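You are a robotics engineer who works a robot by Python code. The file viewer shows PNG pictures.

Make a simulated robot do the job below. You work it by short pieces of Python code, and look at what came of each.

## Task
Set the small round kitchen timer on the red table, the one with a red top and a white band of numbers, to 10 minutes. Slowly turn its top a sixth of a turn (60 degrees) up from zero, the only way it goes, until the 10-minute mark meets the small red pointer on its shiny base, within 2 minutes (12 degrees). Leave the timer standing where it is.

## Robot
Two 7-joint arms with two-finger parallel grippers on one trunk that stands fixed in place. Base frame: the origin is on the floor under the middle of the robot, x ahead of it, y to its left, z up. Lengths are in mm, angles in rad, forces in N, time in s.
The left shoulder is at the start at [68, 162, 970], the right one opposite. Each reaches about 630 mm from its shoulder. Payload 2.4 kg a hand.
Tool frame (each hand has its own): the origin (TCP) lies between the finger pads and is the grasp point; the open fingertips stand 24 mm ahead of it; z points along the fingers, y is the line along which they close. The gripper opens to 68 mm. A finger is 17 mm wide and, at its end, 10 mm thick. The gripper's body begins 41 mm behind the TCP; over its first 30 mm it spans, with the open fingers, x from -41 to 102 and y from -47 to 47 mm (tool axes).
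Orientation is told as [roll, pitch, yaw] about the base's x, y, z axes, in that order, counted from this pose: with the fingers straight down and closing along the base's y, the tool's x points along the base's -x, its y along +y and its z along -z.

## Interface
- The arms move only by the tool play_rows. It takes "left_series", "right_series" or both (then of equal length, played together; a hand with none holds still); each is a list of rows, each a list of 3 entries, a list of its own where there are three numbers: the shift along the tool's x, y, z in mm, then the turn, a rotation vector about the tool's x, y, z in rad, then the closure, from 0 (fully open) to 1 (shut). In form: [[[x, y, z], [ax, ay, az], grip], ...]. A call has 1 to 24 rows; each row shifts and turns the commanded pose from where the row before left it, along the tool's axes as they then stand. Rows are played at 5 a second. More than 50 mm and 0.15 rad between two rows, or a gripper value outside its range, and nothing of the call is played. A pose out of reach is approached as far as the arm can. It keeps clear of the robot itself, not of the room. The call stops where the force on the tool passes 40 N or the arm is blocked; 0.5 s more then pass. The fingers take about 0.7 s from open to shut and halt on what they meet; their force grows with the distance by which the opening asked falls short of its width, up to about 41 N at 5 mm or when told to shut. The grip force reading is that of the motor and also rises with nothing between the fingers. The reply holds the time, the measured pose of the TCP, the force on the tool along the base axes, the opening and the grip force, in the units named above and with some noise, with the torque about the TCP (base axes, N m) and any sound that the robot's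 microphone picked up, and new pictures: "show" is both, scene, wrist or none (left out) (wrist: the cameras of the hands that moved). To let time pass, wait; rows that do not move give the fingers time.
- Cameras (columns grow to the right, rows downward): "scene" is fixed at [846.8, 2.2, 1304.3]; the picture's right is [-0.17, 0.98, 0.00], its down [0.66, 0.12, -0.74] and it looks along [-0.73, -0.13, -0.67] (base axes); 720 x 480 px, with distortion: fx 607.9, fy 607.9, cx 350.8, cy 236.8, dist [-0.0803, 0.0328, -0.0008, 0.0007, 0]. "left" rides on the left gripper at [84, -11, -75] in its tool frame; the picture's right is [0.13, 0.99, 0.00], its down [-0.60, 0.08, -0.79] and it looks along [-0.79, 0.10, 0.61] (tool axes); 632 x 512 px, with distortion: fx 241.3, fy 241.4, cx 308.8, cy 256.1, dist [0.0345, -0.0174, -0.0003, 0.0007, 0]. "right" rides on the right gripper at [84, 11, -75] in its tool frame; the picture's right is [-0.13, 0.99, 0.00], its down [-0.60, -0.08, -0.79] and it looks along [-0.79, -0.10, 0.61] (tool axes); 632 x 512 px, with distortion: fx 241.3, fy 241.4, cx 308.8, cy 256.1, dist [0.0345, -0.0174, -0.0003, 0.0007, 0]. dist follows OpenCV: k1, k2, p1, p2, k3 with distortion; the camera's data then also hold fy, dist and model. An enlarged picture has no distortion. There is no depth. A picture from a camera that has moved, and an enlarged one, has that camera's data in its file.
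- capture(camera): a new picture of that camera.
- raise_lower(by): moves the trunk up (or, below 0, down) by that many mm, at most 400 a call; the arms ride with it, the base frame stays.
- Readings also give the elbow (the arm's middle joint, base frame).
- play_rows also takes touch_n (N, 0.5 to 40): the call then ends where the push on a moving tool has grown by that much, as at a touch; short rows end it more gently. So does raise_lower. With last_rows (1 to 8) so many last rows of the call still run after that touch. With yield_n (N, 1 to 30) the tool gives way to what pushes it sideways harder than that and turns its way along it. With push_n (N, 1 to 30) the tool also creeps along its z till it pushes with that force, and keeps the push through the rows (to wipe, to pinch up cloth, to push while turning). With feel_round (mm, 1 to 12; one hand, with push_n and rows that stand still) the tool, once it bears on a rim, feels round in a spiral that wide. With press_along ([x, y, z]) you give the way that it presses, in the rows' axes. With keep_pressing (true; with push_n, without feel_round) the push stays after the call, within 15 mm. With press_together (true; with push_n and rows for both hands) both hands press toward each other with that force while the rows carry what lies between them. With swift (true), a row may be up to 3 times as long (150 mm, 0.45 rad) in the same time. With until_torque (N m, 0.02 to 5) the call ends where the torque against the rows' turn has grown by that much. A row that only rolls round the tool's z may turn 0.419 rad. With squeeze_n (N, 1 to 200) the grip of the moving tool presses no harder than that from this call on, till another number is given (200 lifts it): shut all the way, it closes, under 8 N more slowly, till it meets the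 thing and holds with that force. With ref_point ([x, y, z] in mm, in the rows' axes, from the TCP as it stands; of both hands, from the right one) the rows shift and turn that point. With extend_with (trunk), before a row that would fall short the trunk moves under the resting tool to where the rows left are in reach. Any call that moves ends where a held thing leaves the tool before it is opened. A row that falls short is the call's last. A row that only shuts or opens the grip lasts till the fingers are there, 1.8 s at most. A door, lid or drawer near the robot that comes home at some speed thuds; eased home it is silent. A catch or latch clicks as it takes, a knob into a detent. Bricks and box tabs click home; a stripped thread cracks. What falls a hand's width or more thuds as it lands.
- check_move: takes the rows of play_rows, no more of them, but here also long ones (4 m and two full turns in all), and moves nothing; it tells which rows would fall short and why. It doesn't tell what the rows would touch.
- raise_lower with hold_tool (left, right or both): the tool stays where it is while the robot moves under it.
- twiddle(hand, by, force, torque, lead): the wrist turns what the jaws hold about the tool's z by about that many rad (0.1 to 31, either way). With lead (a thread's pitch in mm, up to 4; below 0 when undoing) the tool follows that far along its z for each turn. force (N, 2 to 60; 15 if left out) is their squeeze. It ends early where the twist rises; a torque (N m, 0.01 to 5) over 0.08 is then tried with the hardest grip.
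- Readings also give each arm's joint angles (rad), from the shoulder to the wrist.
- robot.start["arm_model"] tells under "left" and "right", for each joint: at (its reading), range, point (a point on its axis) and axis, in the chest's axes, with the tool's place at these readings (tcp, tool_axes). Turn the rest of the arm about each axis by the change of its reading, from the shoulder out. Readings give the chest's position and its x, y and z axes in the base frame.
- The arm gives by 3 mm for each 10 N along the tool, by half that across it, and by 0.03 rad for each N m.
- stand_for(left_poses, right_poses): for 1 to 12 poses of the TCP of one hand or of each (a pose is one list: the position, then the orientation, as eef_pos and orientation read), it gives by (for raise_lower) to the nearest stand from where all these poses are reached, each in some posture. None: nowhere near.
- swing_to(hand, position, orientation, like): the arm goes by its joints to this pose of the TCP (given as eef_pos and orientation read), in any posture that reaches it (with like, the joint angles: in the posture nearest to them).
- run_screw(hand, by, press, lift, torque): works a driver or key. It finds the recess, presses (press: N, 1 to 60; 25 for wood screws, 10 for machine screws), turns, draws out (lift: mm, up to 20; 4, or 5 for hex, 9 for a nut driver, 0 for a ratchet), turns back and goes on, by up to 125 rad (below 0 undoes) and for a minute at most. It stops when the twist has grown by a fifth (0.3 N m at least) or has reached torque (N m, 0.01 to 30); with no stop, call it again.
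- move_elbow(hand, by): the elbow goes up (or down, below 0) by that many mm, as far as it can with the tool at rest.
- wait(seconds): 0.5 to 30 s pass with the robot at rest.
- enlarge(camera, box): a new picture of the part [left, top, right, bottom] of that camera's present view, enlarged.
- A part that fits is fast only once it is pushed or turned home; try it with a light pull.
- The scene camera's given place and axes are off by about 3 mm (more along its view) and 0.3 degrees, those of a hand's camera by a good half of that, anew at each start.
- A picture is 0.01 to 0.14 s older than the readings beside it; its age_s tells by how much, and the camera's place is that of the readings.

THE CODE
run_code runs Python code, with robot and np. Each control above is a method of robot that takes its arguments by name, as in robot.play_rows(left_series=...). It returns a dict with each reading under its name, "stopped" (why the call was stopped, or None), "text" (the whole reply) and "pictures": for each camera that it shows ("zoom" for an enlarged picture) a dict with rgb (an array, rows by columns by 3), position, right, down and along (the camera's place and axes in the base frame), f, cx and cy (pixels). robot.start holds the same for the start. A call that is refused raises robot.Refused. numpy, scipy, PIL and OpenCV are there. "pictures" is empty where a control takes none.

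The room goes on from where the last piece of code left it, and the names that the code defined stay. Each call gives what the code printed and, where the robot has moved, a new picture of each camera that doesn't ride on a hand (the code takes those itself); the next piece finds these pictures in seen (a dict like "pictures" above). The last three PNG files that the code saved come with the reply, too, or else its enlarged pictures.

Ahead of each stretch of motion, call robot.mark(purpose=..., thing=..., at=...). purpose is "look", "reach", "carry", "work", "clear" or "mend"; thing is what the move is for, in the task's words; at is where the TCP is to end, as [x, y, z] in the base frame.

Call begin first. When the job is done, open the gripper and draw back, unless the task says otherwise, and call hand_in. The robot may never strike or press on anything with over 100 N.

Request:
begin()

```text
The code runs in /workdir/runs/start0.
t: 0.0
left_eef_pos: [371.7, 66.2, 1010.1]
left_orientation: [0.0, -0.001, 0.0]
left_ft_force: [-0.8, -0.2, -0.4]
left_torque: [0.03, 0.02, 0.0]
left_gripper_width: 68.0
left_grasp_force: 0.1
left_joint angles: [2.218, 0.431, -1.328, 1.48, -1.169, 2.011, -1.951]
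left_elbow: [272.5, 239.5, 1072.9]
right_eef_pos: [386.8, -235.0, 1001.7]
right_orientation: [0.0, 0.002, -0.001]
right_ft_force: [-0.4, -0.2, -0.2]
right_torque: [0.02, 0.0, 0.0]
right_gripper_width: 68.1
right_grasp_force: 0.0
right_joint angles: [2.379, 0.888, -1.632, 1.457, -1.216, 2.014, -2.503]
right_elbow: [207.3, -331.2, 1063.8]
trunk travel left (down, up): [-186.0, 663.0]
chest position: [54.2, -0.4, 971.3]
chest axes: [[0.9794, 0.0, -0.2018], [0.0002, 1.0, 0.001], [0.2018, -0.001, 0.9794]]
at 0 s; pictures: scene
```

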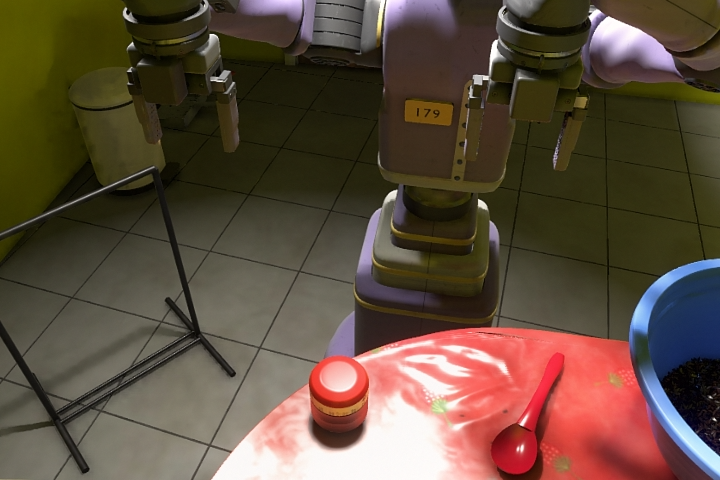

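```python
from PIL import Image
import cv2
print(robot.start.keys())
print(robot.start['arm_model'])
z=robot.enlarge(camera='scene',box=[290,345,390,445])
print(z['text'])
Image.fromarray(z['pictures']['zoom']['rgb']).save('z.png')
Z0=z['pictures']['zoom']
print({k:v for k,v in Z0.items() if k!='rgb'},Z0['rgb'].shape)
L0=robot.capture(camera='left')['pictures']['left']
R0=robot.capture(camera='right')['pictures']['right']
Image.fromarray(L0['rgb']).save('l.png');Image.fromarray(R0['rgb']).save('r.png')
print({k:v for k,v in L0.items() if k!='rgb'})
print({k:v for k,v in R0.items() if k!='rgb'})
```

```text
dict_keys(['stopped', 'text', 't', 'left_eef_pos', 'left_orientation', 'left_ft_force', 'left_torque', 'left_gripper_width', 'left_grasp_force', 'left_joint angles', 'left_elbow', 'right_eef_pos', 'right_orientation', 'right_ft_force', 'right_torque', 'right_gripper_width', 'right_grasp_force', 'right_joint angles', 'right_elbow', 'trunk travel left (down, up)', 'chest position', 'chest axes', 'pictures', 'arm_model'])
{'left': {'at': [2.21814, 0.4311, -1.32802, 1.48021, -1.16902, 2.01044, -1.95128], 'range': [[-1.15192, 2.96706], [-0.40143, 2.56563], [-2.56563, 2.56563], [0.03491, 2.51327], [-2.86234, 2.86234], [-2.00713, 2.00713], [-3.00197, 3.00197]], 'point': [[14.3, 102.1, -0.6], [14.3, 163.2, -0.6], [66.1, 193.2, 39.0], [191.5, 240.2, 142.8], [226.9, 193.8, 190.6], [263.0, 67.7, 263.6], [274.4, 67.7, 209.8]], 'axis': [[-0.0002, -1.0, 0.001], [-0.6078, 0.0009, 0.7941], [-0.7216, -0.4182, -0.5517], [0.6697, -0.2193, -0.7095], [-0.2403, 0.84, -0.4865], [0.9086, 0.371, 0.1917], [-0.2067, 0.0008, 0.9784]], 'slides': [False, False, False, False, False, False, False], 'tcp': [297.3, 67.6, 101.2], 'tool_axes': [[-0.9784, 0.0004, -0.2067], [0.0005, 1.0, -0.0007], [0.2067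, -0.0008, -0.9784]]}, 'right': {'at': [2.37853, 0.8875, -1.63188, 1.45718, -1.21719, 2.01428, -2.50245], 'range': [[-1.15192, 2.96706], [-0.40143, 2.56563], [-2.56563, 2.56563], [0.03491, 2.51327], [-2.86234, 2.86234], [-2.00713, 2.00713], [-3.00197, 3.00197]], 'point': [[14.3, -100.1, -0.4], [14.2, -161.3, -0.3], [45.3, -216.9, 32.7], [133.0, -330.1, 123.3], [186.5, -314.1, 173.9], [279.8, -233.3, 259.3], [291.2, -233.4, 205.5]], 'axis': [[-0.0002, -1.0, 0.001], [0.7268, -0.0008, -0.6868], [0.4334, -0.7752, 0.4596], [-0.693, 0.0394, 0.7199], [0.6216, 0.5386, 0.5689], [-0.5826, 0.8032, -0.1238], [0.2062, -0.0013, -0.9785]], 'slides': [False, False, False, False, False, False, False], 'tcp': [314.1, -233.5, 96.8], 'tool_axes': [[-0.9785, 0.0011, -0.2062], [0.0013, 1.0, -0.001], [0.2062, -0.0013, -0.9785]]}}
4.73 times; it has an f, cx and cy of its own
{'position': array([ 846.8,    2.2, 1304.3]), 'right': array([-0.1744,  0.9847,  0.    ]), 'down': array([ 0.6622,  0.1173, -0.7401]), 'along': array([-0.7288, -0.1291, -0.6725]), 'f': 2876.1, 'cx': 412.0, 'cy': -513.7, 'age_s': 0.099} (482, 720, 3)
{'position': array([ 287.7,   55.5, 1086. ]), 'right': array([-1.279e-01,  9.918e-01, -4.000e-04]), 'down': array([0.6038, 0.0782, 0.7933]), 'along': array([ 0.7868,  0.1012, -0.6088]), 'f': 241.3, 'cx': 308.8, 'cy': 256.1, 'fy': 241.4, 'dist': array([ 0.0345, -0.0174, -0.0003,  0.0007,  0.    ]), 'model': 'radial', 'age_s': 0.082}
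{'position': array([ 304.2, -224. , 1076.1]), 'right': array([1.315e-01, 9.914e-01, 2.000e-04]), 'down': array([ 0.6051, -0.0804,  0.7921]), 'along': array([ 0.7853, -0.104 , -0.6104]), 'f': 241.3, 'cx': 308.8, 'cy': 256.1, 'fy': 241.4, 'dist': array([ 0.0345, -0.0174, -0.0003,  0.0007,  0.    ]), 'model': 'radial', 'age_s': 0.104}
at 0 s; pictures: z.png, l.png, r.png
```

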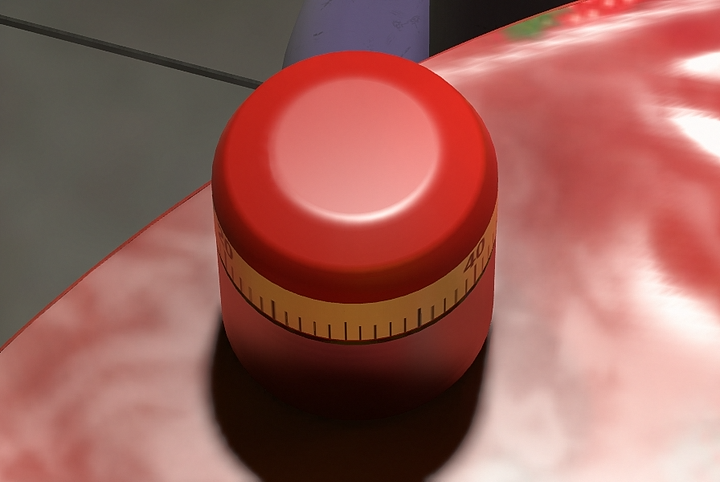

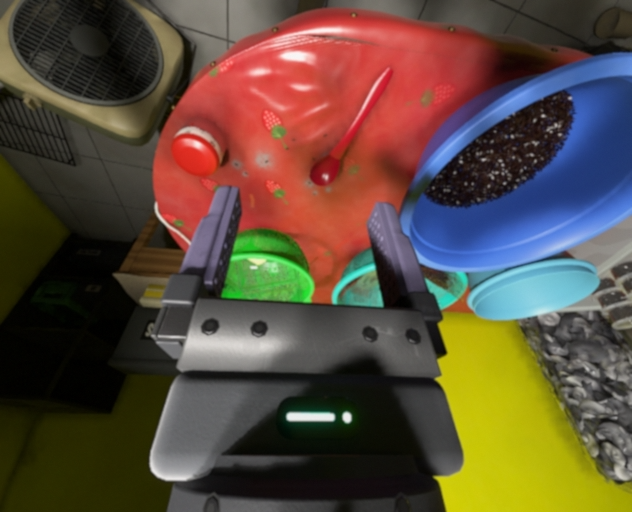

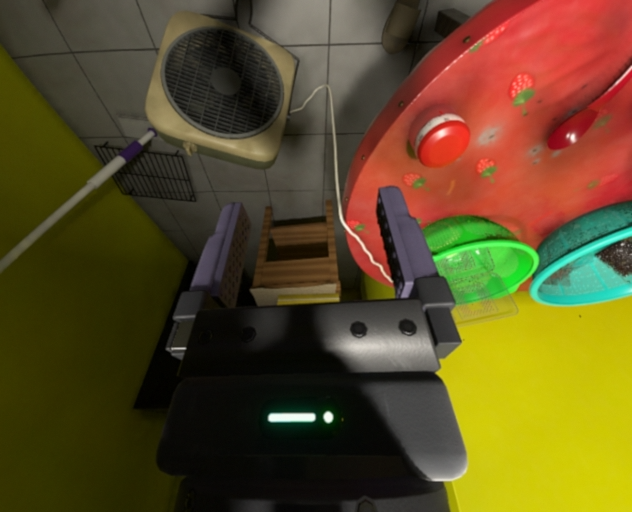

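```python
ZL=robot.enlarge(camera='left',box=[150,108,250,190])['pictures']['zoom']
ZR=robot.enlarge(camera='right',box=[390,96,490,178])['pictures']['zoom']
Image.fromarray(ZL['rgb']).save('zl.png');Image.fromarray(ZR['rgb']).save('zr.png')
for Z in (ZL,ZR): print({k:v for k,v in Z.items() if k!='rgb'},Z['rgb'].shape)
ZS=robot.enlarge(camera='scene',box=[300,350,380,440])['pictures']['zoom']
im=(255*(ZS['rgb']/255.)**0.6).astype('uint8')
Image.fromarray(im).save('zs.png');print({k:v for k,v in ZS.items() if k!='rgb'},ZS['rgb'].shape)
```

```text
{'position': array([ 287.7,   55.5, 1086. ]), 'right': array([-1.279e-01,  9.918e-01, -4.000e-04]), 'down': array([0.6038, 0.0782, 0.7933]), 'along': array([ 0.7868,  0.1012, -0.6088]), 'f': 1519.1, 'cx': 993.2, 'cy': 921.1, 'age_s': 0.082} (511, 632, 3)
{'position': array([ 304.2, -224. , 1076.1]), 'right': array([1.315e-01, 9.914e-01, 2.000e-04]), 'down': array([ 0.6051, -0.0804,  0.7921]), 'along': array([ 0.7853, -0.104 , -0.6104]), 'f': 1522.5, 'cx': -498.4, 'cy': 994.9, 'age_s': 0.104} (511, 632, 3)
{'position': array([ 846.8,    2.2, 1304.3]), 'right': array([-0.1744,  0.9847,  0.    ]), 'down': array([ 0.6622,  0.1173, -0.7401]), 'along': array([-0.7288, -0.1291, -0.6725]), 'f': 3195.3, 'cx': 417.5, 'cy': -597.0, 'age_s': 0.099} (482, 720, 3)
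at 0 s; pictures: zl.png, zr.png, zs.png
```

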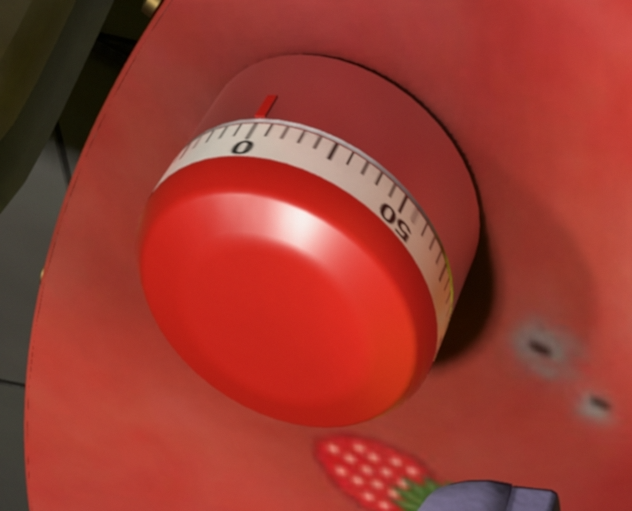

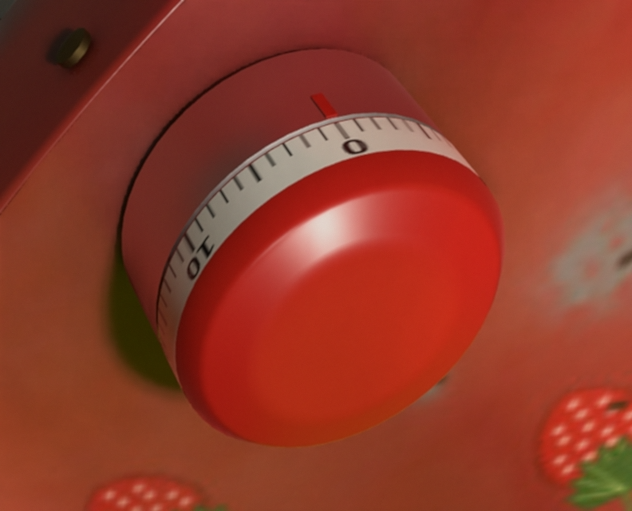

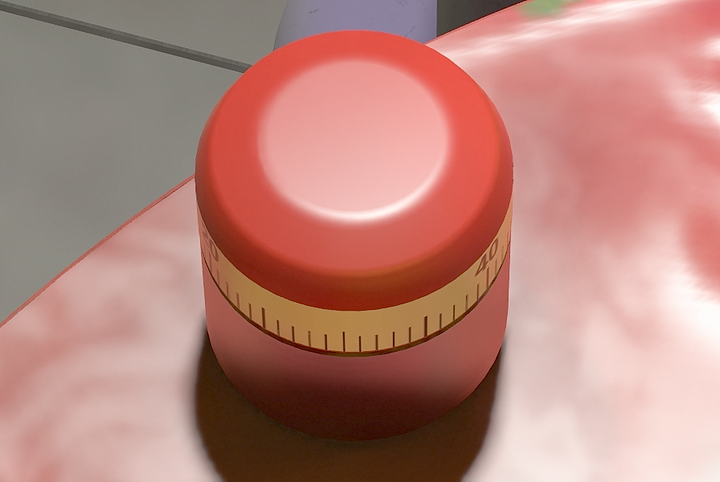

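```python
from scipy.optimize import least_squares
def ray(P,u,v):
    if 'dist' in P and P.get('dist') is not None:
        K=np.array([[P['f'],0,P['cx']],[0,P['fy'],P['cy']],[0,0,1]])
        x,y=cv2.undistortPoints(np.array([[[u,v]]],float),K,np.array(P['dist'],float))[0,0]
    else: x,y=(u-P['cx'])/P['f'],(v-P['cy'])/P['f']
    d=P['along']+x*P['right']+y*P['down']; return np.array(P['position'],float),d/np.linalg.norm(d)
def proj(P,X):
    D=np.atleast_2d(X)-P['position']; z=D@P['along']; x=D@P['right']/z;y=D@P['down']/z
    if 'dist' in P:
        k1,k2,p1,p2,k3=P['dist'];r2=x*x+y*y;s=1+k1*r2+k2*r2*r2
        x,y=x*s+2*p1*x*y+p2*(r2+2*x*x),y*s+p1*(r2+2*y*y)+2*p2*x*y
    return np.c_[P['cx']+P['f']*x,P['cy']+P.get('fy',P['f'])*y]
def tri(obs):
    A=np.zeros((3,3));b=np.zeros(3)
    for P,u,v in obs:
        o,d=ray(P,u,v);M=np.eye(3)-np.outer(d,d);A+=M;b+=M@o
    X=np.linalg.solve(A,b);return X,[proj(P,X)[0]-[u,v] for P,u,v in obs]
print('0',tri([(ZL,242,147),(ZR,355,146)]))
print('ptr low',tri([(ZL,273,97),(ZR,317,95)]))
print('ptr hi',tri([(ZL,260,117),(ZR,332,117)]))
print('top',tri([(ZL,272,303),(ZR,346,314),(ZS,354,141)]))
# circles
pts={'bot':[(ZL,[(262,60),(300,54),(350,61),(400,84),(445,123),(473,170)]),(ZR,[(122,222),(135,175),(165,130),(210,88),(260,61),(310,49)]),(ZS,[(300,430),(360,440),(420,429),(470,397),(240,394)])],
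'blo':[(ZL,[(200,137),(228,122),(290,120),(340,138),(390,172),(430,220),(450,265)]),(ZR,[(158,300),(175,243),(215,188),(270,143),(330,119),(380,113),(425,122)]),(ZS,[(230,305),(270,337),(320,354),(360,357),(420,345),(470,312),(500,272)])],
'bhi':[(ZL,[(175,169),(215,156),(260,157),(310,172),(360,203),(405,252),(430,300)]),(ZR,[(177,345),(195,285),(235,228),(290,182),(350,156),(400,150),(450,160)]),(ZS,[(230,260),(270,293),(320,309),(360,311),(420,299),(470,266),(500,225)])]}
th=np.linspace(0,2*np.pi,1441)
def circ(c,r,z): return np.c_[c[0]+r*np.cos(th),c[1]+r*np.sin(th),np.full_like(th,z)]
def res(p,use):
    out=[]
    for k,z,r in (('bot',p[2],p[5]),('blo',p[3],p[6]),('bhi',p[4],p[6])):
        for P,uv in pts[k]:
            if not any(P is U for U in use): continue
            q=proj(P,circ(p[:2],r,z))
            for a in uv: out.append(np.min(np.linalg.norm(q-a,axis=1)))
    return np.array(out)
for use in ([ZL,ZR],[ZL,ZR,ZS]):
    s=least_squares(res,[480,-85,750,775,785,28,28],args=(use,),diff_step=1e-4)
    print(s.x.round(1),np.sqrt(np.mean(s.fun**2)))
```

```text
0 (array([457.07678918, -78.82618204, 768.77485438]), [array([-0.39435713, -2.39936949]), array([-0.06802429,  2.69101712])])
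ptr low (array([456.99186907, -78.87149747, 746.50578055]), [array([-0.44662368, -2.80905874]), array([-0.09316669,  3.12076839])])
ptr hi (array([457.09597614, -78.91821279, 755.83440751]), [array([-0.33601695, -1.91775606]), array([-0.03323591,  2.16418376])])
top (array([487.28329972, -75.30030646, 776.68659286]), [array([11.6082346 ,  0.13863771]), array([-5.3287261 ,  3.82871623]), array([-5.90115673, -7.41134673])])
[487.7 -75.1 722.7 755.5 771.8  29.9  30.6] 2.158544167879741
[490.2 -74.4 722.2 754.7 770.9  31.6  32.2] 4.089687441528509
at 0 s; pictures: none, as the robot has not moved
```

```python
from scipy.spatial.transform import Rotation as Rot
from scipy.spatial import cKDTree
def adj(P,d):
    Q=dict(P);R=Rot.from_rotvec(d[3:]).as_matrix()
    Q['position']=P['position']+d[:3]
    for k in('right','down','along'):Q[k]=R@P[k]
    return Q
def sdist(q,uv):
    uv=np.array(uv,float);t=cKDTree(q[:-1]);d,i=t.query(uv);T=q[i+1]-q[i];T/=np.linalg.norm(T,axis=1)[:,None]
    e=uv-q[i];return e[:,0]*T[:,1]-e[:,1]*T[:,0]
cams=[ZL,ZR,ZS];sig=[(1.7,.003),(1.7,.003),(3,.0052)]
def res2(p):
    Q=[adj(P,p[7+6*i:13+6*i]*np.r_[[sig[i][0]]*3,[sig[i][1]]*3]) for i,P in enumerate(cams)]
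    out=[]
    for k,z,r in (('bot',p[2],p[5]),('blo',p[3],p[6]),('bhi',p[4],p[6])):
        for i,(P,uv) in enumerate(pts[k]):
            out+=list(sdist(proj(Q[i],circ(p[:2],r,z)),uv)/1.5)
    for a,b in (((242,147),(355,146)),((273,97),(317,95)),((260,117),(332,117))):
        X,e=tri([(Q[0],*a),(Q[1],*b)]);out+=list(np.ravel(e))
    return np.r_[out,p[7:]]
s=least_squares(res2,np.r_[488,-75,722,755,772,30,30.5,np.zeros(18)])
p=s.x;print(p.round(2),np.sqrt(np.mean(s.fun**2)))
print(np.sqrt(np.diag(np.linalg.inv(s.jac.T@s.jac)))[:7])
Q=[adj(P,p[7+6*i:13+6*i]*np.r_[[sig[i][0]]*3,[sig[i][1]]*3]) for i,P in enumerate(cams)]
for i,P in enumerate(Q):
    im=P['rgb'].copy()
    for z,r,c in ((p[2],p[5],(0,255,0)),(p[3],p[6],(0,255,0)),(p[4],p[6],(0,255,0)),(p[4]+5,p[6],(0,255,255)),(p[4]+15,18,(0,0,255))):
        cv2.polylines(im,[(proj(P,circ(p[:2],r,z))*16).astype(np.int32)],True,c,1,cv2.LINE_AA,4)
    Image.fromarray(im).save(f'o{i}.png')
```

```text
[ 4.8875e+02 -7.5100e+01  7.2310e+02  7.5425e+02  7.7052e+02  3.0920e+01
  3.0840e+01  2.9000e-01  6.2000e-01 -1.0800e+00 -1.2700e+00  2.4000e-01
  2.6000e-01  1.1000e-01 -5.1000e-01  7.2000e-01 -1.5000e-01  1.9000e-01
 -1.7000e-01 -7.2000e-01 -1.9000e-01  6.4000e-01 -3.7000e-01 -9.0000e-02
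  2.0000e-02] 0.7401696701796416
[1.81743599 1.42144467 3.15232498 2.81665802 2.69518647 0.44074235
 0.25743739]
at 0 s; pictures: o0.png, o1.png, o2.png
```

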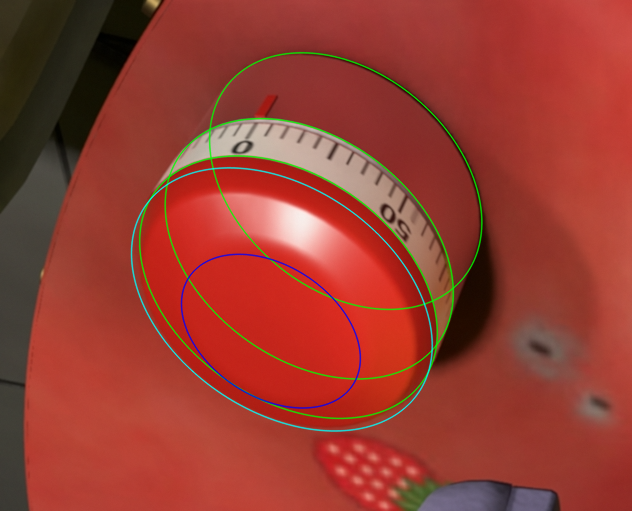

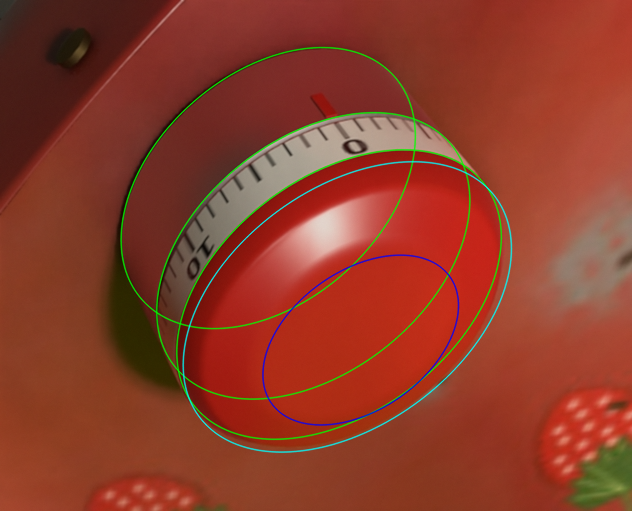

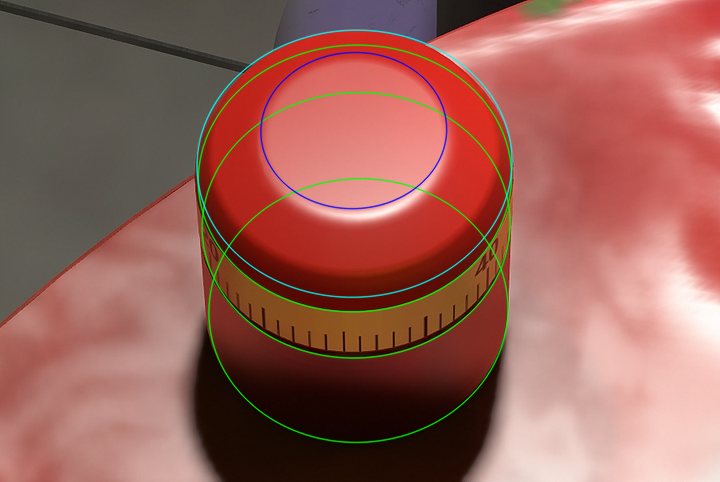

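```python
RD=np.diag([-1.,1,-1])
def Rof(o): return Rot.from_euler('xyz',o).as_matrix()@RD
def rows_from(p0,R0,poses,grip):
    rows=[];pp=np.array(p0,float);Rp=R0
    for q,R in poses:
        rows.append([list(map(float,Rp.T@(q-pp))),list(map(float,Rot.from_matrix(Rp.T@R).as_rotvec())),grip]);pp=np.array(q,float);Rp=R
    return rows
def ease(n):
    t=np.arange(1,n+1)/n;return t*t*(3-2*t)
C=p[:2].copy()
def oncyl(P,u,v,c,r):
    o,d=ray(P,u,v);e=o[:2]-c;a=d[:2]@d[:2];b=2*e@d[:2];cc=e@e-r*r
    t=(-b-np.sqrt(b*b-4*a*cc))/(2*a);X=o+t*d
    return np.degrees(np.arctan2(X[1]-c[1],X[0]-c[0]))%360,X[2]
print('ptr',oncyl(Q[1],325,106,C,31.2),'0',oncyl(Q[1],343,130,C,30.85),'10',oncyl(Q[1],191,244,C,30.85))
p0=np.array(robot.start['right_eef_pos']);o0=np.array(robot.start['right_orientation'])
yaw0=np.radians(25)
pre=np.r_[C,828.]
ctrl=np.r_[C[0]-8,C[1]-12,905.]
poses=[((1-s)**2*p0+2*s*(1-s)*ctrl+s*s*pre,Rof(o0*(1-s)+s*np.array([0,0,yaw0]))) for s in ease(13)]
rows=rows_from(p0,Rof(o0),poses,0.)
print([round(np.linalg.norm(r[0])) for r in rows])
print(robot.check_move(right_series=rows+[[[0,0,47],[0,0,0],0],[[0,0,0],[0,0,1.15],0]])['text'])
```

```text
ptr (np.float64(187.0517850140392), np.float64(749.8865595231598)) 0 (np.float64(186.62604254779114), np.float64(760.026939521581)) 10 (np.float64(247.46652612682573), np.float64(760.8926871204383))
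[7, 18, 26, 31, 33, 32, 30, 26, 21, 17, 12, 8, 3]
every row is in reach
at 0 s; pictures: scene
```

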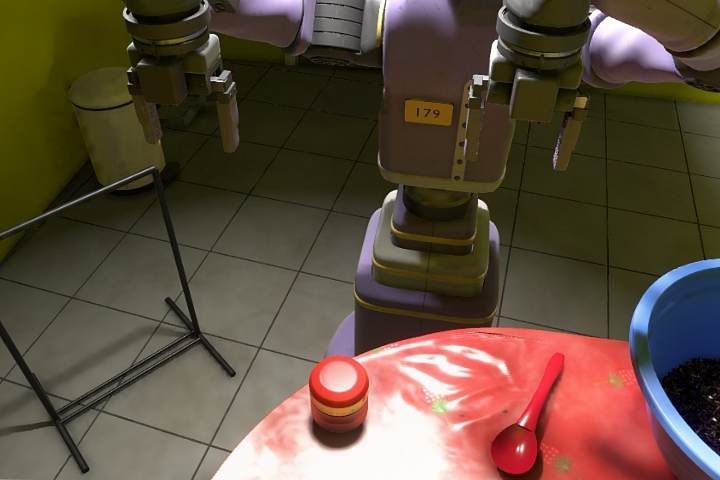

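```python
robot.mark(purpose='reach',thing='kitchen timer top',at=[float(C[0]),float(C[1]),782.])
r=robot.play_rows(right_series=rows,show='wrist')
print(r['text'])
cmdp,cmdR=poses[-1]
W1=r['pictures']['right'];Image.fromarray(W1['rgb']).save('w1.png')
q=proj(W1,np.r_[circ(C,31,723),circ(C,31,780)]);print(q.min(0),q.max(0))
Z1=robot.enlarge(camera='right',box=[205,70,425,250])['pictures']['zoom']
im=Z1['rgb'].copy()
for z,rr,c in ((p[2],p[5],(0,255,0)),(p[3],p[6],(0,255,0)),(p[4],p[6],(0,255,0))):
    cv2.polylines(im,[(proj(Z1,circ(p[:2],rr,z))*16).astype(np.int32)],True,c,1,cv2.LINE_AA,4)
Image.fromarray(im).save('o1.png');Image.fromarray(Z1['rgb']).save('z1.png')
```

```text
t: 3.8
left_eef_pos: [371.7, 66.6, 1009.3]
left_orientation: [0.0, 0.001, 0.0]
left_ft_force: [-1.0, -0.3, -0.2]
left_torque: [0.01, 0.05, 0.03]
left_gripper_width: 68.0
left_grasp_force: 0.1
left_joint angles: [2.218, 0.433, -1.328, 1.484, -1.168, 2.011, -1.948]
left_elbow: [269.8, 238.9, 1077.5]
right_eef_pos: [486.3, -73.8, 829.3]
right_orientation: [-0.002, 0.001, 0.435]
right_ft_force: [0.0, -0.4, -0.4]
right_torque: [0.01, -0.02, 0.02]
right_gripper_width: 68.1
right_grasp_force: 0.0
right_joint angles: [1.951, 0.286, -1.801, 1.061, -1.337, 1.503, -2.829]
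right_elbow: [301.6, -201.7, 1007.6]
right joints allow a turn about the tool's z of: [6.109, -0.175]
trunk travel left (down, up): [-186.0, 663.0]
chest position: [54.7, 0.4, 972.5]
chest axes: [[0.9793, 0.0, -0.2022], [0.0, 1.0, 0.0], [0.2022, 0.0, 0.9793]]
[254.62888985  80.05075407] [361.42455225 216.83288083]
at 4 s; pictures: scene, w1.png, o1.png, z1.png
```

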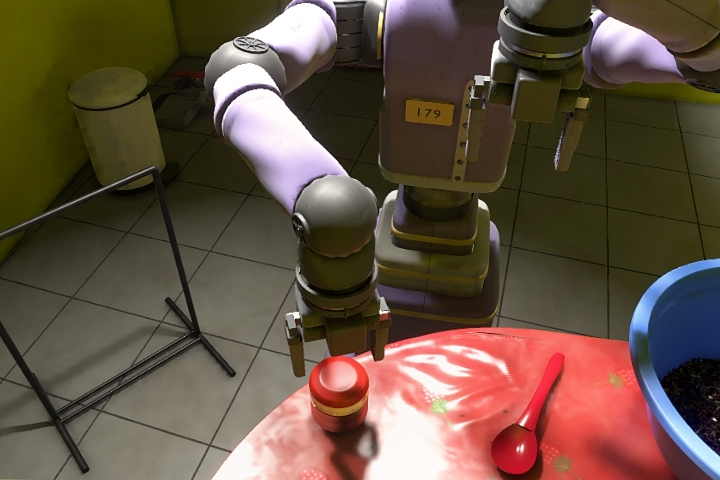

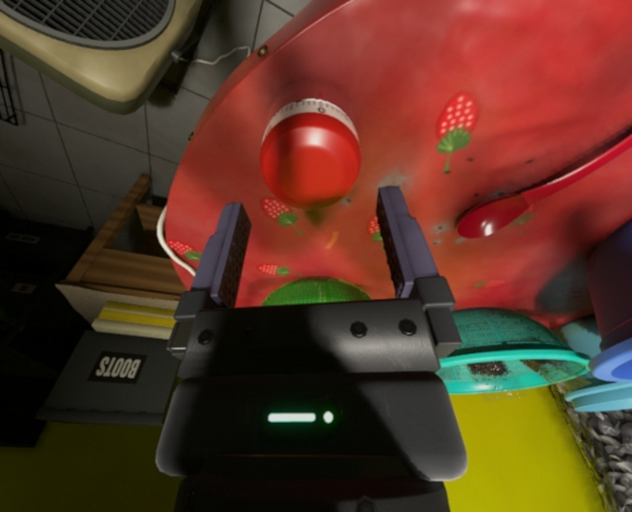

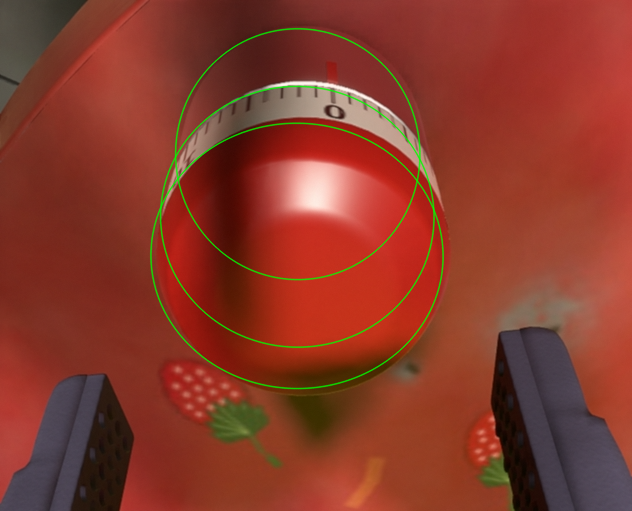

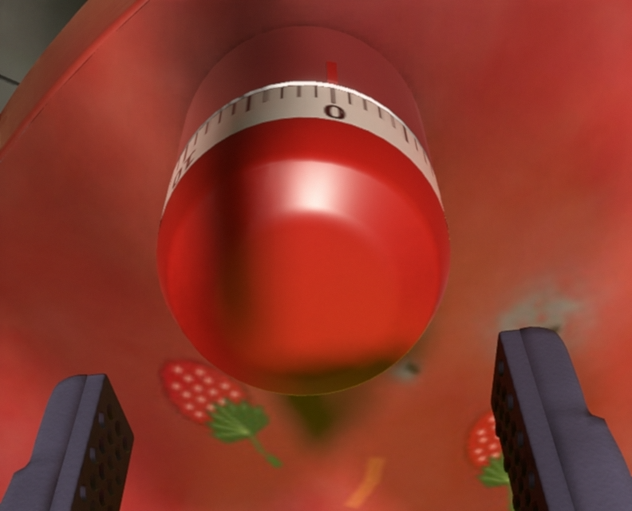

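```python
pts['bot'].append((Z1,[(215,62),(260,32),(305,24),(350,34),(390,63)]))
pts['blo'].append((Z1,[(185,148),(220,108),(260,88),(305,81),(350,89),(390,112),(420,147)]))
pts['bhi'].append((Z1,[(170,195),(200,158),(250,127),(305,117),(360,128),(405,160),(432,196)]))
cams=[ZL,ZR,ZS,Z1]
def adjc(P,d,s,extra=np.zeros(3)):
    M=np.c_[P['right'],P['down'],P['along']]
    return adj(P,np.r_[M@d[:3]*s[0]+extra,M@d[3:]*s[1]])
def getQ(p):
    return [adjc(ZL,p[7:13],(1.3,.0025)),adjc(ZR,p[13:19],(1.2,.0025),p[25:28]*.5),adjc(ZS,p[19:25],(2.5,.004)),adjc(Z1,p[13:19],(1.2,.0025),p[28:31]*.5)]
def res3(p):
    Q=getQ(p);out=[]
    for k,z,r in (('bot',p[2],p[5]),('blo',p[3],p[6]),('bhi',p[4],p[6])):
        for i,(P,uv) in enumerate(pts[k]):
            out+=list(sdist(proj(Q[i],circ(p[:2],r,z)),uv)/(2.5 if k=='bot' else 1.5))
    for a,b,c in (((242,147),(355,146),(335,112)),((273,97),(317,95),(331,63))):
        X,e=tri([(Q[0],*a),(Q[1],*b),(Q[3],*c)]);out+=list(np.ravel(e))
    return np.r_[out,p[7:]]
s=least_squares(res3,np.r_[p[:7],np.zeros(24)]);p3=s.x
np.set_printoptions(suppress=True)
print(p3.round(2),np.sqrt(np.mean(s.fun**2)));print(np.sqrt(np.diag(np.linalg.inv(s.jac.T@s.jac)))[:7])
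for i in range(4):
    c=robot.capture(camera='right');print(c['pictures']['right']['position'],c.get('right_eef_pos'))
print(Z1['position'],cmdp,cmdp+cmdR@[84,11,-75])
ZS1=robot.enlarge(camera='scene',box=[260,300,420,440])['pictures']['zoom']
ZL1=robot.enlarge(camera='left',box=[110,90,280,230])['pictures']['zoom']
Rm=Rof(r['right_orientation']);pm=np.array(r['right_eef_pos'])
Q3=getQ(p3)
for nm,P in (('a',adjc(ZS1,p3[19:25],(2.5,.004))),('b',adjc(ZL1,p3[7:13],(1.3,.0025))),('c',Q3[3])):
    im=P['rgb'].copy()
    for sg in(1,-1):
        X=np.array([[-8.5,34*sg,24],[8.5,34*sg,24],[8.5,44*sg,24],[-8.5,44*sg,24]])@Rm.T+pm
        cv2.polylines(im,[(proj(P,X)*16).astype(np.int32)],True,(0,255,255),1,cv2.LINE_AA,4)
    cv2.polylines(im,[(proj(P,circ(p3[:2],p3[6],p3[4]))*16).astype(np.int32)],True,(0,255,0),1,cv2.LINE_AA,4)
    Image.fromarray(im).save(nm+'.png')
```

```text
[488.92 -75.04 722.06 752.87 769.25  31.    30.73   0.69  -0.63   0.68
   0.45  -0.03  -0.39  -0.75   0.61  -0.32  -0.07  -0.28  -0.42  -0.16
  -0.66   0.22   0.16  -0.28   0.19  -0.18  -0.09   0.13   0.26  -0.13
   0.15] 0.630816985260473
[1.26884459 0.94479257 2.10465315 1.82923668 1.74728525 0.44996103
 0.21188157]
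[ 407.3 -100.   903.8] None
[ 407.3 -100.   903.8] None
[ 407.3 -100.   903.8] None
[ 407.3 -100.   903.8] None
[ 407.3 -100.   903.8] [488.74952056 -75.09671952 828.        ] [ 407.97086557 -100.62726785  903.        ]
at 4 s; pictures: a.png, b.png, c.png
```

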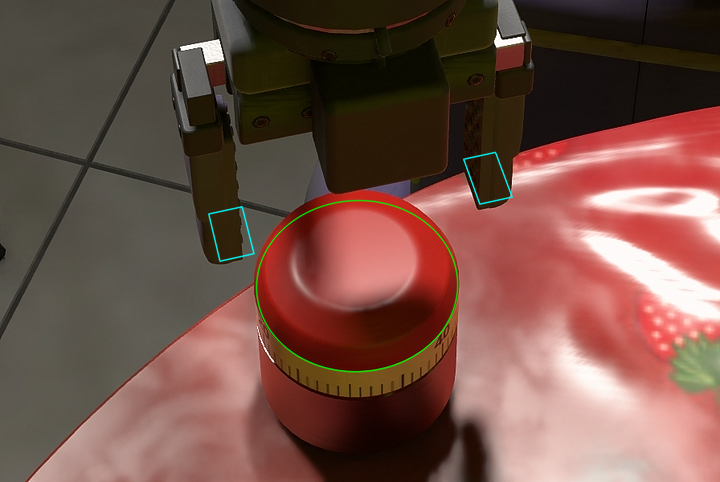

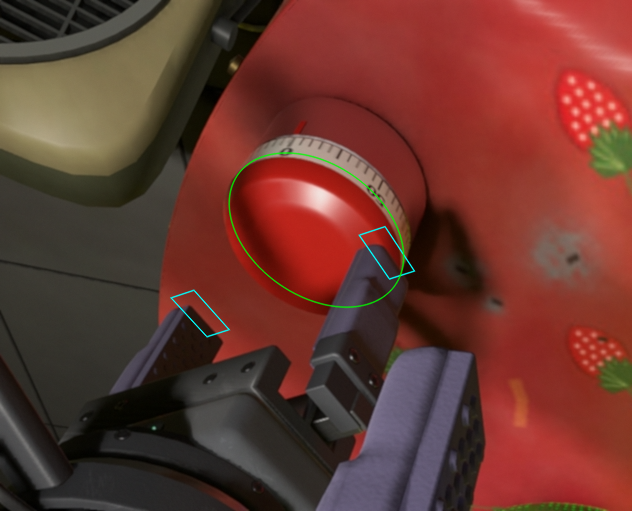

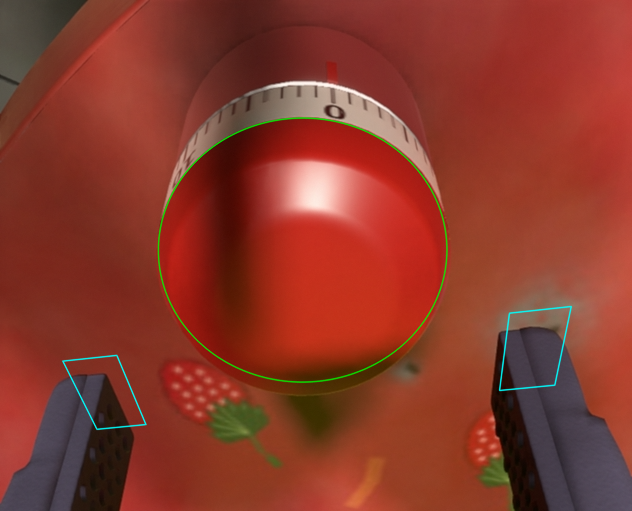

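```python
print(W1['position'],Z1['position'])
c=robot.capture(camera='right');print(c['text'])
r2=robot.wait(seconds=0.5);print(r2['right_eef_pos'],r2['right_orientation'],r2['right_ft_force'],r2['right_torque'])
c=robot.capture(camera='right')['pictures']['right'];print(c['position'])
Rm=Rof(r2['right_orientation']);pm=np.array(r2['right_eef_pos'])
print('cam in tool',Rm.T@(c['position']-pm), Rof(r['right_orientation']).T@(W1['position']-np.array(r['right_eef_pos'])), Rof(o0).T@(R0['position']-p0))
ZF=robot.enlarge(camera='right',box=[170,90,460,325])['pictures']['zoom']
Image.fromarray((255*(ZF['rgb']/255.)**0.6).astype('uint8')).resize((1264,1022),Image.LANCZOS).save('zf.png')
print({k:v for k,v in ZF.items() if k!='rgb'},ZF['rgb'].shape)
```

```text
[ 407.3 -100.   903.8] [ 407.3 -100.   903.8]
taken
[487.9, -73.5, 830.9] [-0.002, 0.002, 0.435] [-0.7, 0.1, 0.2] [-0.01, 0.02, 0.02]
[ 407.3 -100.8  905.6]
cam in tool [ 84.74746007   9.05904657 -74.54892143] [ 82.7581445    9.38257308 -74.43619308] [ 82.75959338  10.91739451 -74.23462939]
{'position': array([ 407.3, -100.8,  905.6]), 'right': array([-0.3002,  0.9539, -0.0035]), 'down': array([0.5829, 0.1863, 0.7909]), 'along': array([ 0.7551,  0.2354, -0.6119]), 'f': 529.9, 'cx': 303.1, 'cy': 359.8, 'age_s': 0.095} (511, 632, 3)
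at 4 s; pictures: scene, zf.png
```

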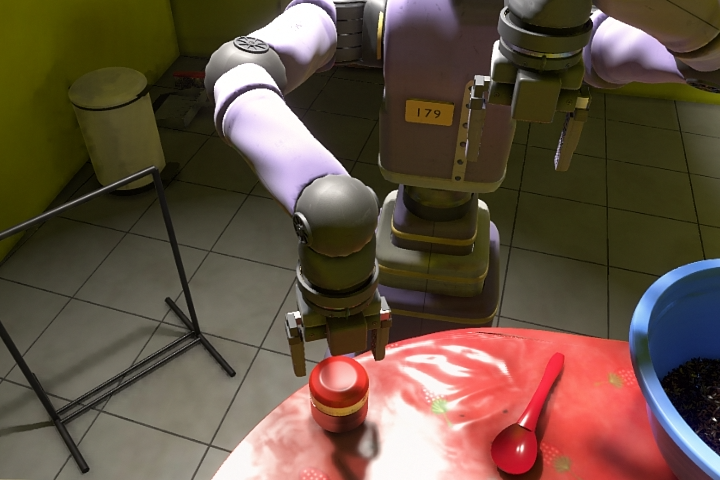

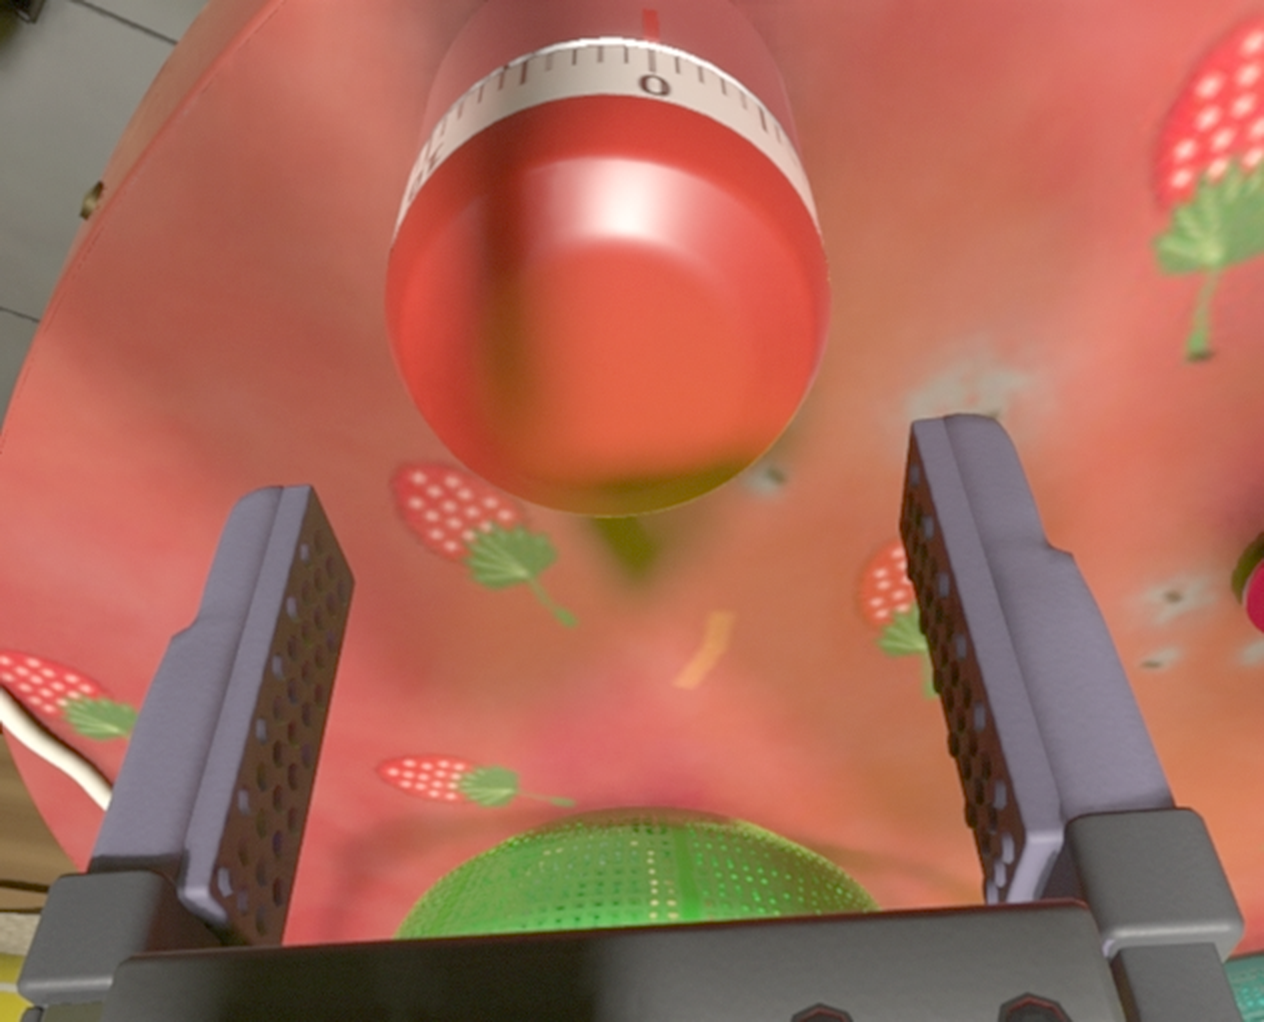

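```python
def intool(P,R):
    T=dict(P);T['position']=np.array([84.,11,-75])
    for k in('right','down','along'):T[k]=R.T@P[k]
    return T
T=intool(ZF,Rm)
for (u,v,x) in ((311,486,7.5),(354,580,-7.5),(912,421,7.5),(899,527,-7.5)):
    o,d=ray(T,u/2-.25,v/2-.25)
    print('x-plane',(o+d*(x-o[0])/d[0]).round(1),' z=24',(o+d*(24-o[2])/d[2]).round(1))
T1=intool(Z1,Rm)
def f(q):
    return np.r_[sdist(proj(T1,circ(q[:2],30.75,q[2])),pts['bhi'][3][1]+[(158,250),(449,250)]),sdist(proj(T1,circ(q[:2],30.75,q[2]+16.3)),pts['blo'][3][1])]
s=least_squares(f,[0,0,60]);print(s.x,np.std(s.fun))
print('fit in tool',Rm.T@(np.r_[p3[:2],p3[4]]-(Z1['position']-Rm@[84,11,-75])))
```

```text
x-plane [  7.5 -34.1  22.6]  z=24 [  6.4 -34.8  24. ]
x-plane [ -7.5 -33.7  22. ]  z=24 [ -9.4 -34.6  24. ]
x-plane [ 7.5 35.  23. ]  z=24 [ 6.7 35.2 24. ]
x-plane [-7.5 34.7 22.2]  z=24 [-9.2 35.2 24. ]
[-0.61460579  0.7269755  59.98039652] 1.1143391297169754
fit in tool [-0.80314554 -0.48724705 59.40321697]
at 4 s; pictures: none, as the robot has not moved
```

```python
robot.mark(purpose='reach',thing='kitchen timer top',at=[488.9,-75.0,781.])
ds=np.diff(np.r_[0,ease(7)])
r=robot.play_rows(right_series=[[[-0.6*d,0.1*d,48*d],[0,0,0],0.] for d in ds],touch_n=5)
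print(r['stopped'],r['right_eef_pos'],r['right_ft_force'])
if r['stopped'] is None:
    r=robot.play_rows(right_series=[[[0,0,0],[0,0,0],1.]],squeeze_n=25)
    print(r['text'])
Z2=robot.enlarge(camera='right',box=[190,90,440,292])['pictures']['zoom'];Image.fromarray(Z2['rgb']).save('a.png')
ZL2=robot.enlarge(camera='left',box=[150,108,250,190])['pictures']['zoom'];Image.fromarray(ZL2['rgb']).save('b.png')
ZS2=robot.enlarge(camera='scene',box=[260,330,420,450])['pictures']['zoom'];Image.fromarray(ZS2['rgb']).save('c.png')
```

```text
None [488.8, -74.4, 779.9] [0.0, 0.0, 1.0]
t: 7.5
left_eef_pos: [371.6, 66.8, 1009.3]
left_orientation: [0.0, 0.001, 0.0]
left_ft_force: [0.1, 0.1, -0.1]
left_mean force: [-0.1, 0.19, -0.01]
left_torque: [0.01, -0.01, 0.02]
left_gripper_width: 68.0
left_grasp_force: 0.0
left_joint angles: [2.217, 0.433, -1.328, 1.484, -1.169, 2.011, -1.95]
left_elbow: [269.8, 238.9, 1077.5]
right_eef_pos: [488.6, -74.4, 780.0]
right_orientation: [-0.003, -0.003, 0.433]
right_ft_force: [-0.8, 0.2, 2.0]
right_mean force: [0.02, -0.18, 0.56]
right_torque: [0.02, -0.03, -0.01]
right_gripper_width: 61.1
right_grasp_force: 23.9
right_joint angles: [1.847, 0.283, -1.831, 1.059, -1.395, 1.396, -2.824]
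right_elbow: [305.2, -203.9, 979.0]
right joints allow a turn about the tool's z of: [5.934, -0.175]
trunk travel left (down, up): [-186.0, 663.0]
chest position: [54.3, 0.5, 972.6]
chest axes: [[0.9794, 0.0, -0.2018], [0.0, 1.0, -0.0001], [0.2018, 0.0001, 0.9794]]
at 8 s; pictures: scene, a.png, b.png, c.png
```

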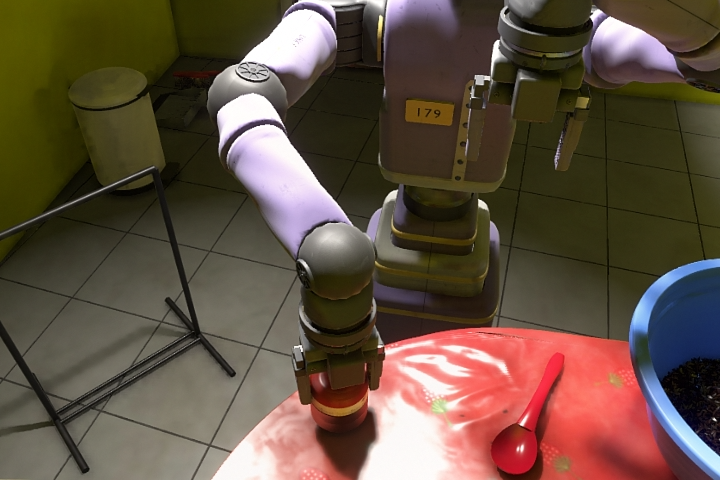

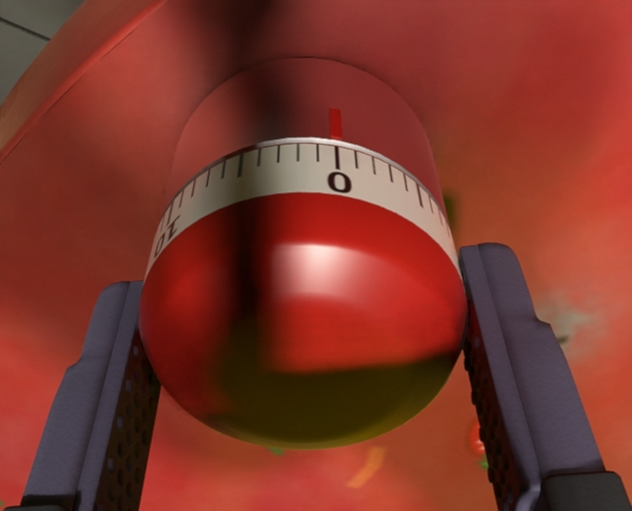

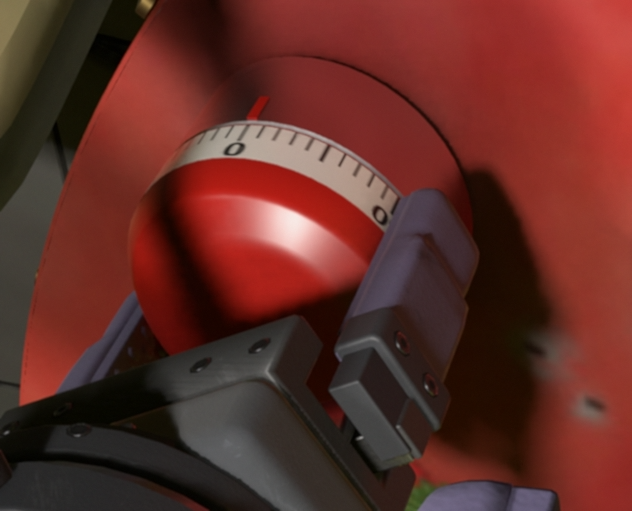

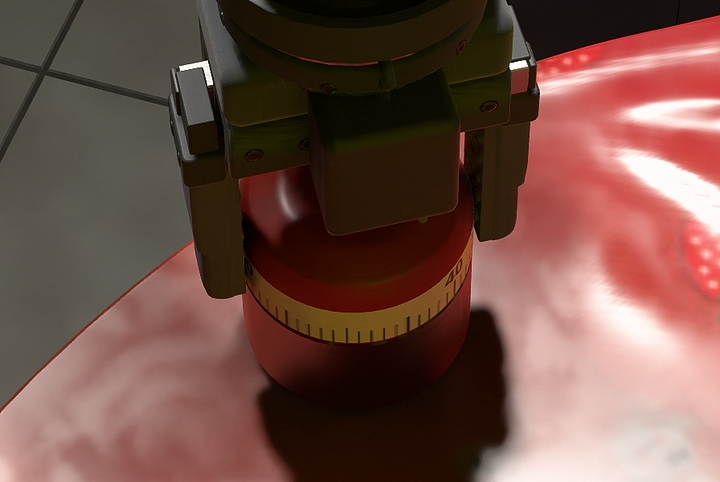

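```python
robot.mark(purpose='work',thing='kitchen timer top',at=[488.7,-74.6,780.])
rows=[[[0,0,0],[0,0,0],1.]]*2+[[[0,0,0],[0,0,float(np.radians(a))],1.] for a in (1.5,2.5,3.2,3.2,3.2,3.2,3.2)]
r=robot.play_rows(right_series=rows,push_n=10,keep_pressing=True,until_torque=0.6)
print('\n'.join(l for l in r['text'].split('\n') if not l.startswith('left')))
def look():
    A=robot.enlarge(camera='right',box=[190,90,440,292])['pictures']['zoom'];Image.fromarray(A['rgb']).save('a.png')
    B=robot.enlarge(camera='left',box=[150,108,250,190])['pictures']['zoom'];Image.fromarray(B['rgb']).save('b.png')
    S=robot.enlarge(camera='scene',box=[260,330,420,450])['pictures']['zoom'];Image.fromarray(S['rgb']).save('c.png')
    return A,B,S
Z3,ZL3,ZS3=look()
```

```text
t: 9.7
right_eef_pos: [488.8, -74.7, 780.0]
right_orientation: [-0.004, -0.004, 0.094]
right_ft_force: [-0.4, -3.0, 10.3]
right_still pressing with: 10
right_torque: [0.01, 0.04, 0.04]
right_gripper_width: 61.1
right_grasp_force: 24.0
right_joint angles: [1.847, 0.274, -1.838, 1.044, -1.389, 1.396, -2.491]
right_elbow: [306.3, -202.3, 980.8]
right joints allow a turn about the tool's z of: [5.585, -0.524]
trunk travel left (down, up): [-186.0, 663.0]
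chest position: [52.9, 0.1, 973.3]
chest axes: [[0.9796, -0.0001, -0.2007], [0.0002, 1.0, 0.0002], [0.2007, -0.0002, 0.9796]]
at 10 s; pictures: scene, a.png, b.png, c.png
```

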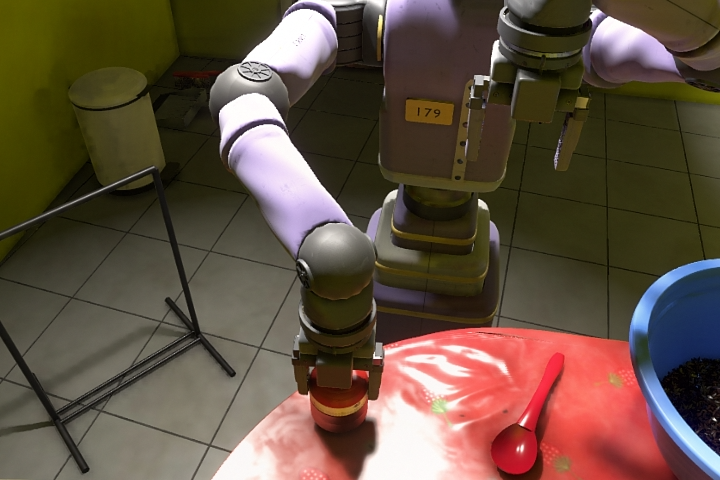

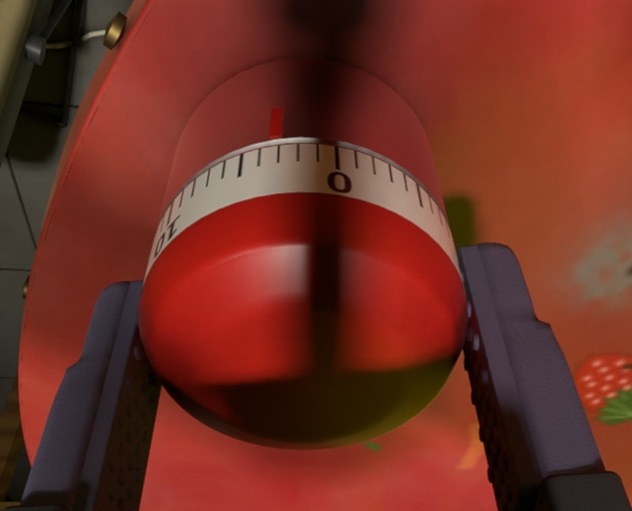

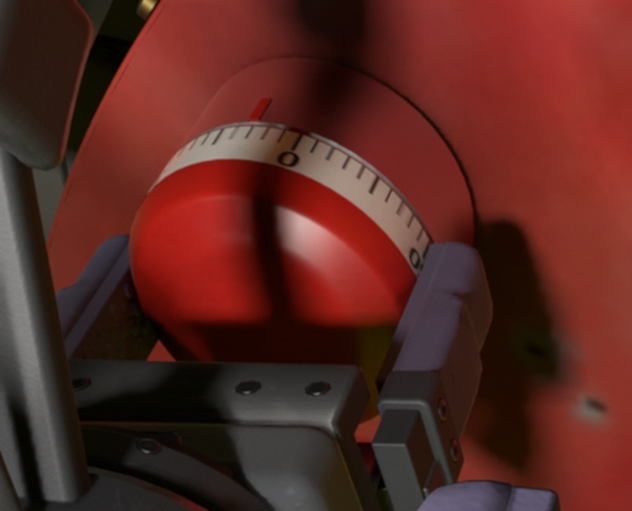

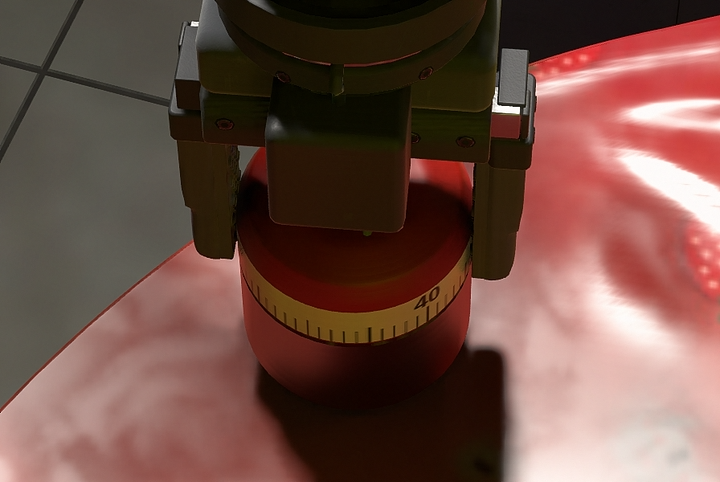

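```python
angs=[2.5]+[3.25]*11+[2.5,1.5]
print(sum(angs))
r=robot.play_rows(right_series=[[[0,0,0],[0,0,float(np.radians(a))],1.] for a in angs],push_n=10,until_torque=0.6)
print('\n'.join(l for l in r['text'].split('\n') if not l.startswith('left')))
Z4,ZL4,ZS4=look()
```

```text
42.25
t: 12.8
right_eef_pos: [486.7, -76.3, 780.0]
right_orientation: [-0.004, -0.003, -0.648]
right_ft_force: [-1.1, -2.8, 10.4]
right_torque: [-0.02, 0.01, 0.04]
right_gripper_width: 61.1
right_grasp_force: 23.4
right_joint angles: [1.855, 0.272, -1.855, 1.038, -1.372, 1.391, -1.758]
right_elbow: [305.6, -202.3, 982.6]
right joints allow a turn about the tool's z of: [4.887, -1.222]
trunk travel left (down, up): [-186.0, 663.0]
chest position: [52.9, -0.0, 973.3]
chest axes: [[0.9796, 0.0, -0.2008], [0.0001, 1.0, 0.0003], [0.2008, -0.0003, 0.9796]]
at 13 s; pictures: scene, a.png, b.png, c.png
```

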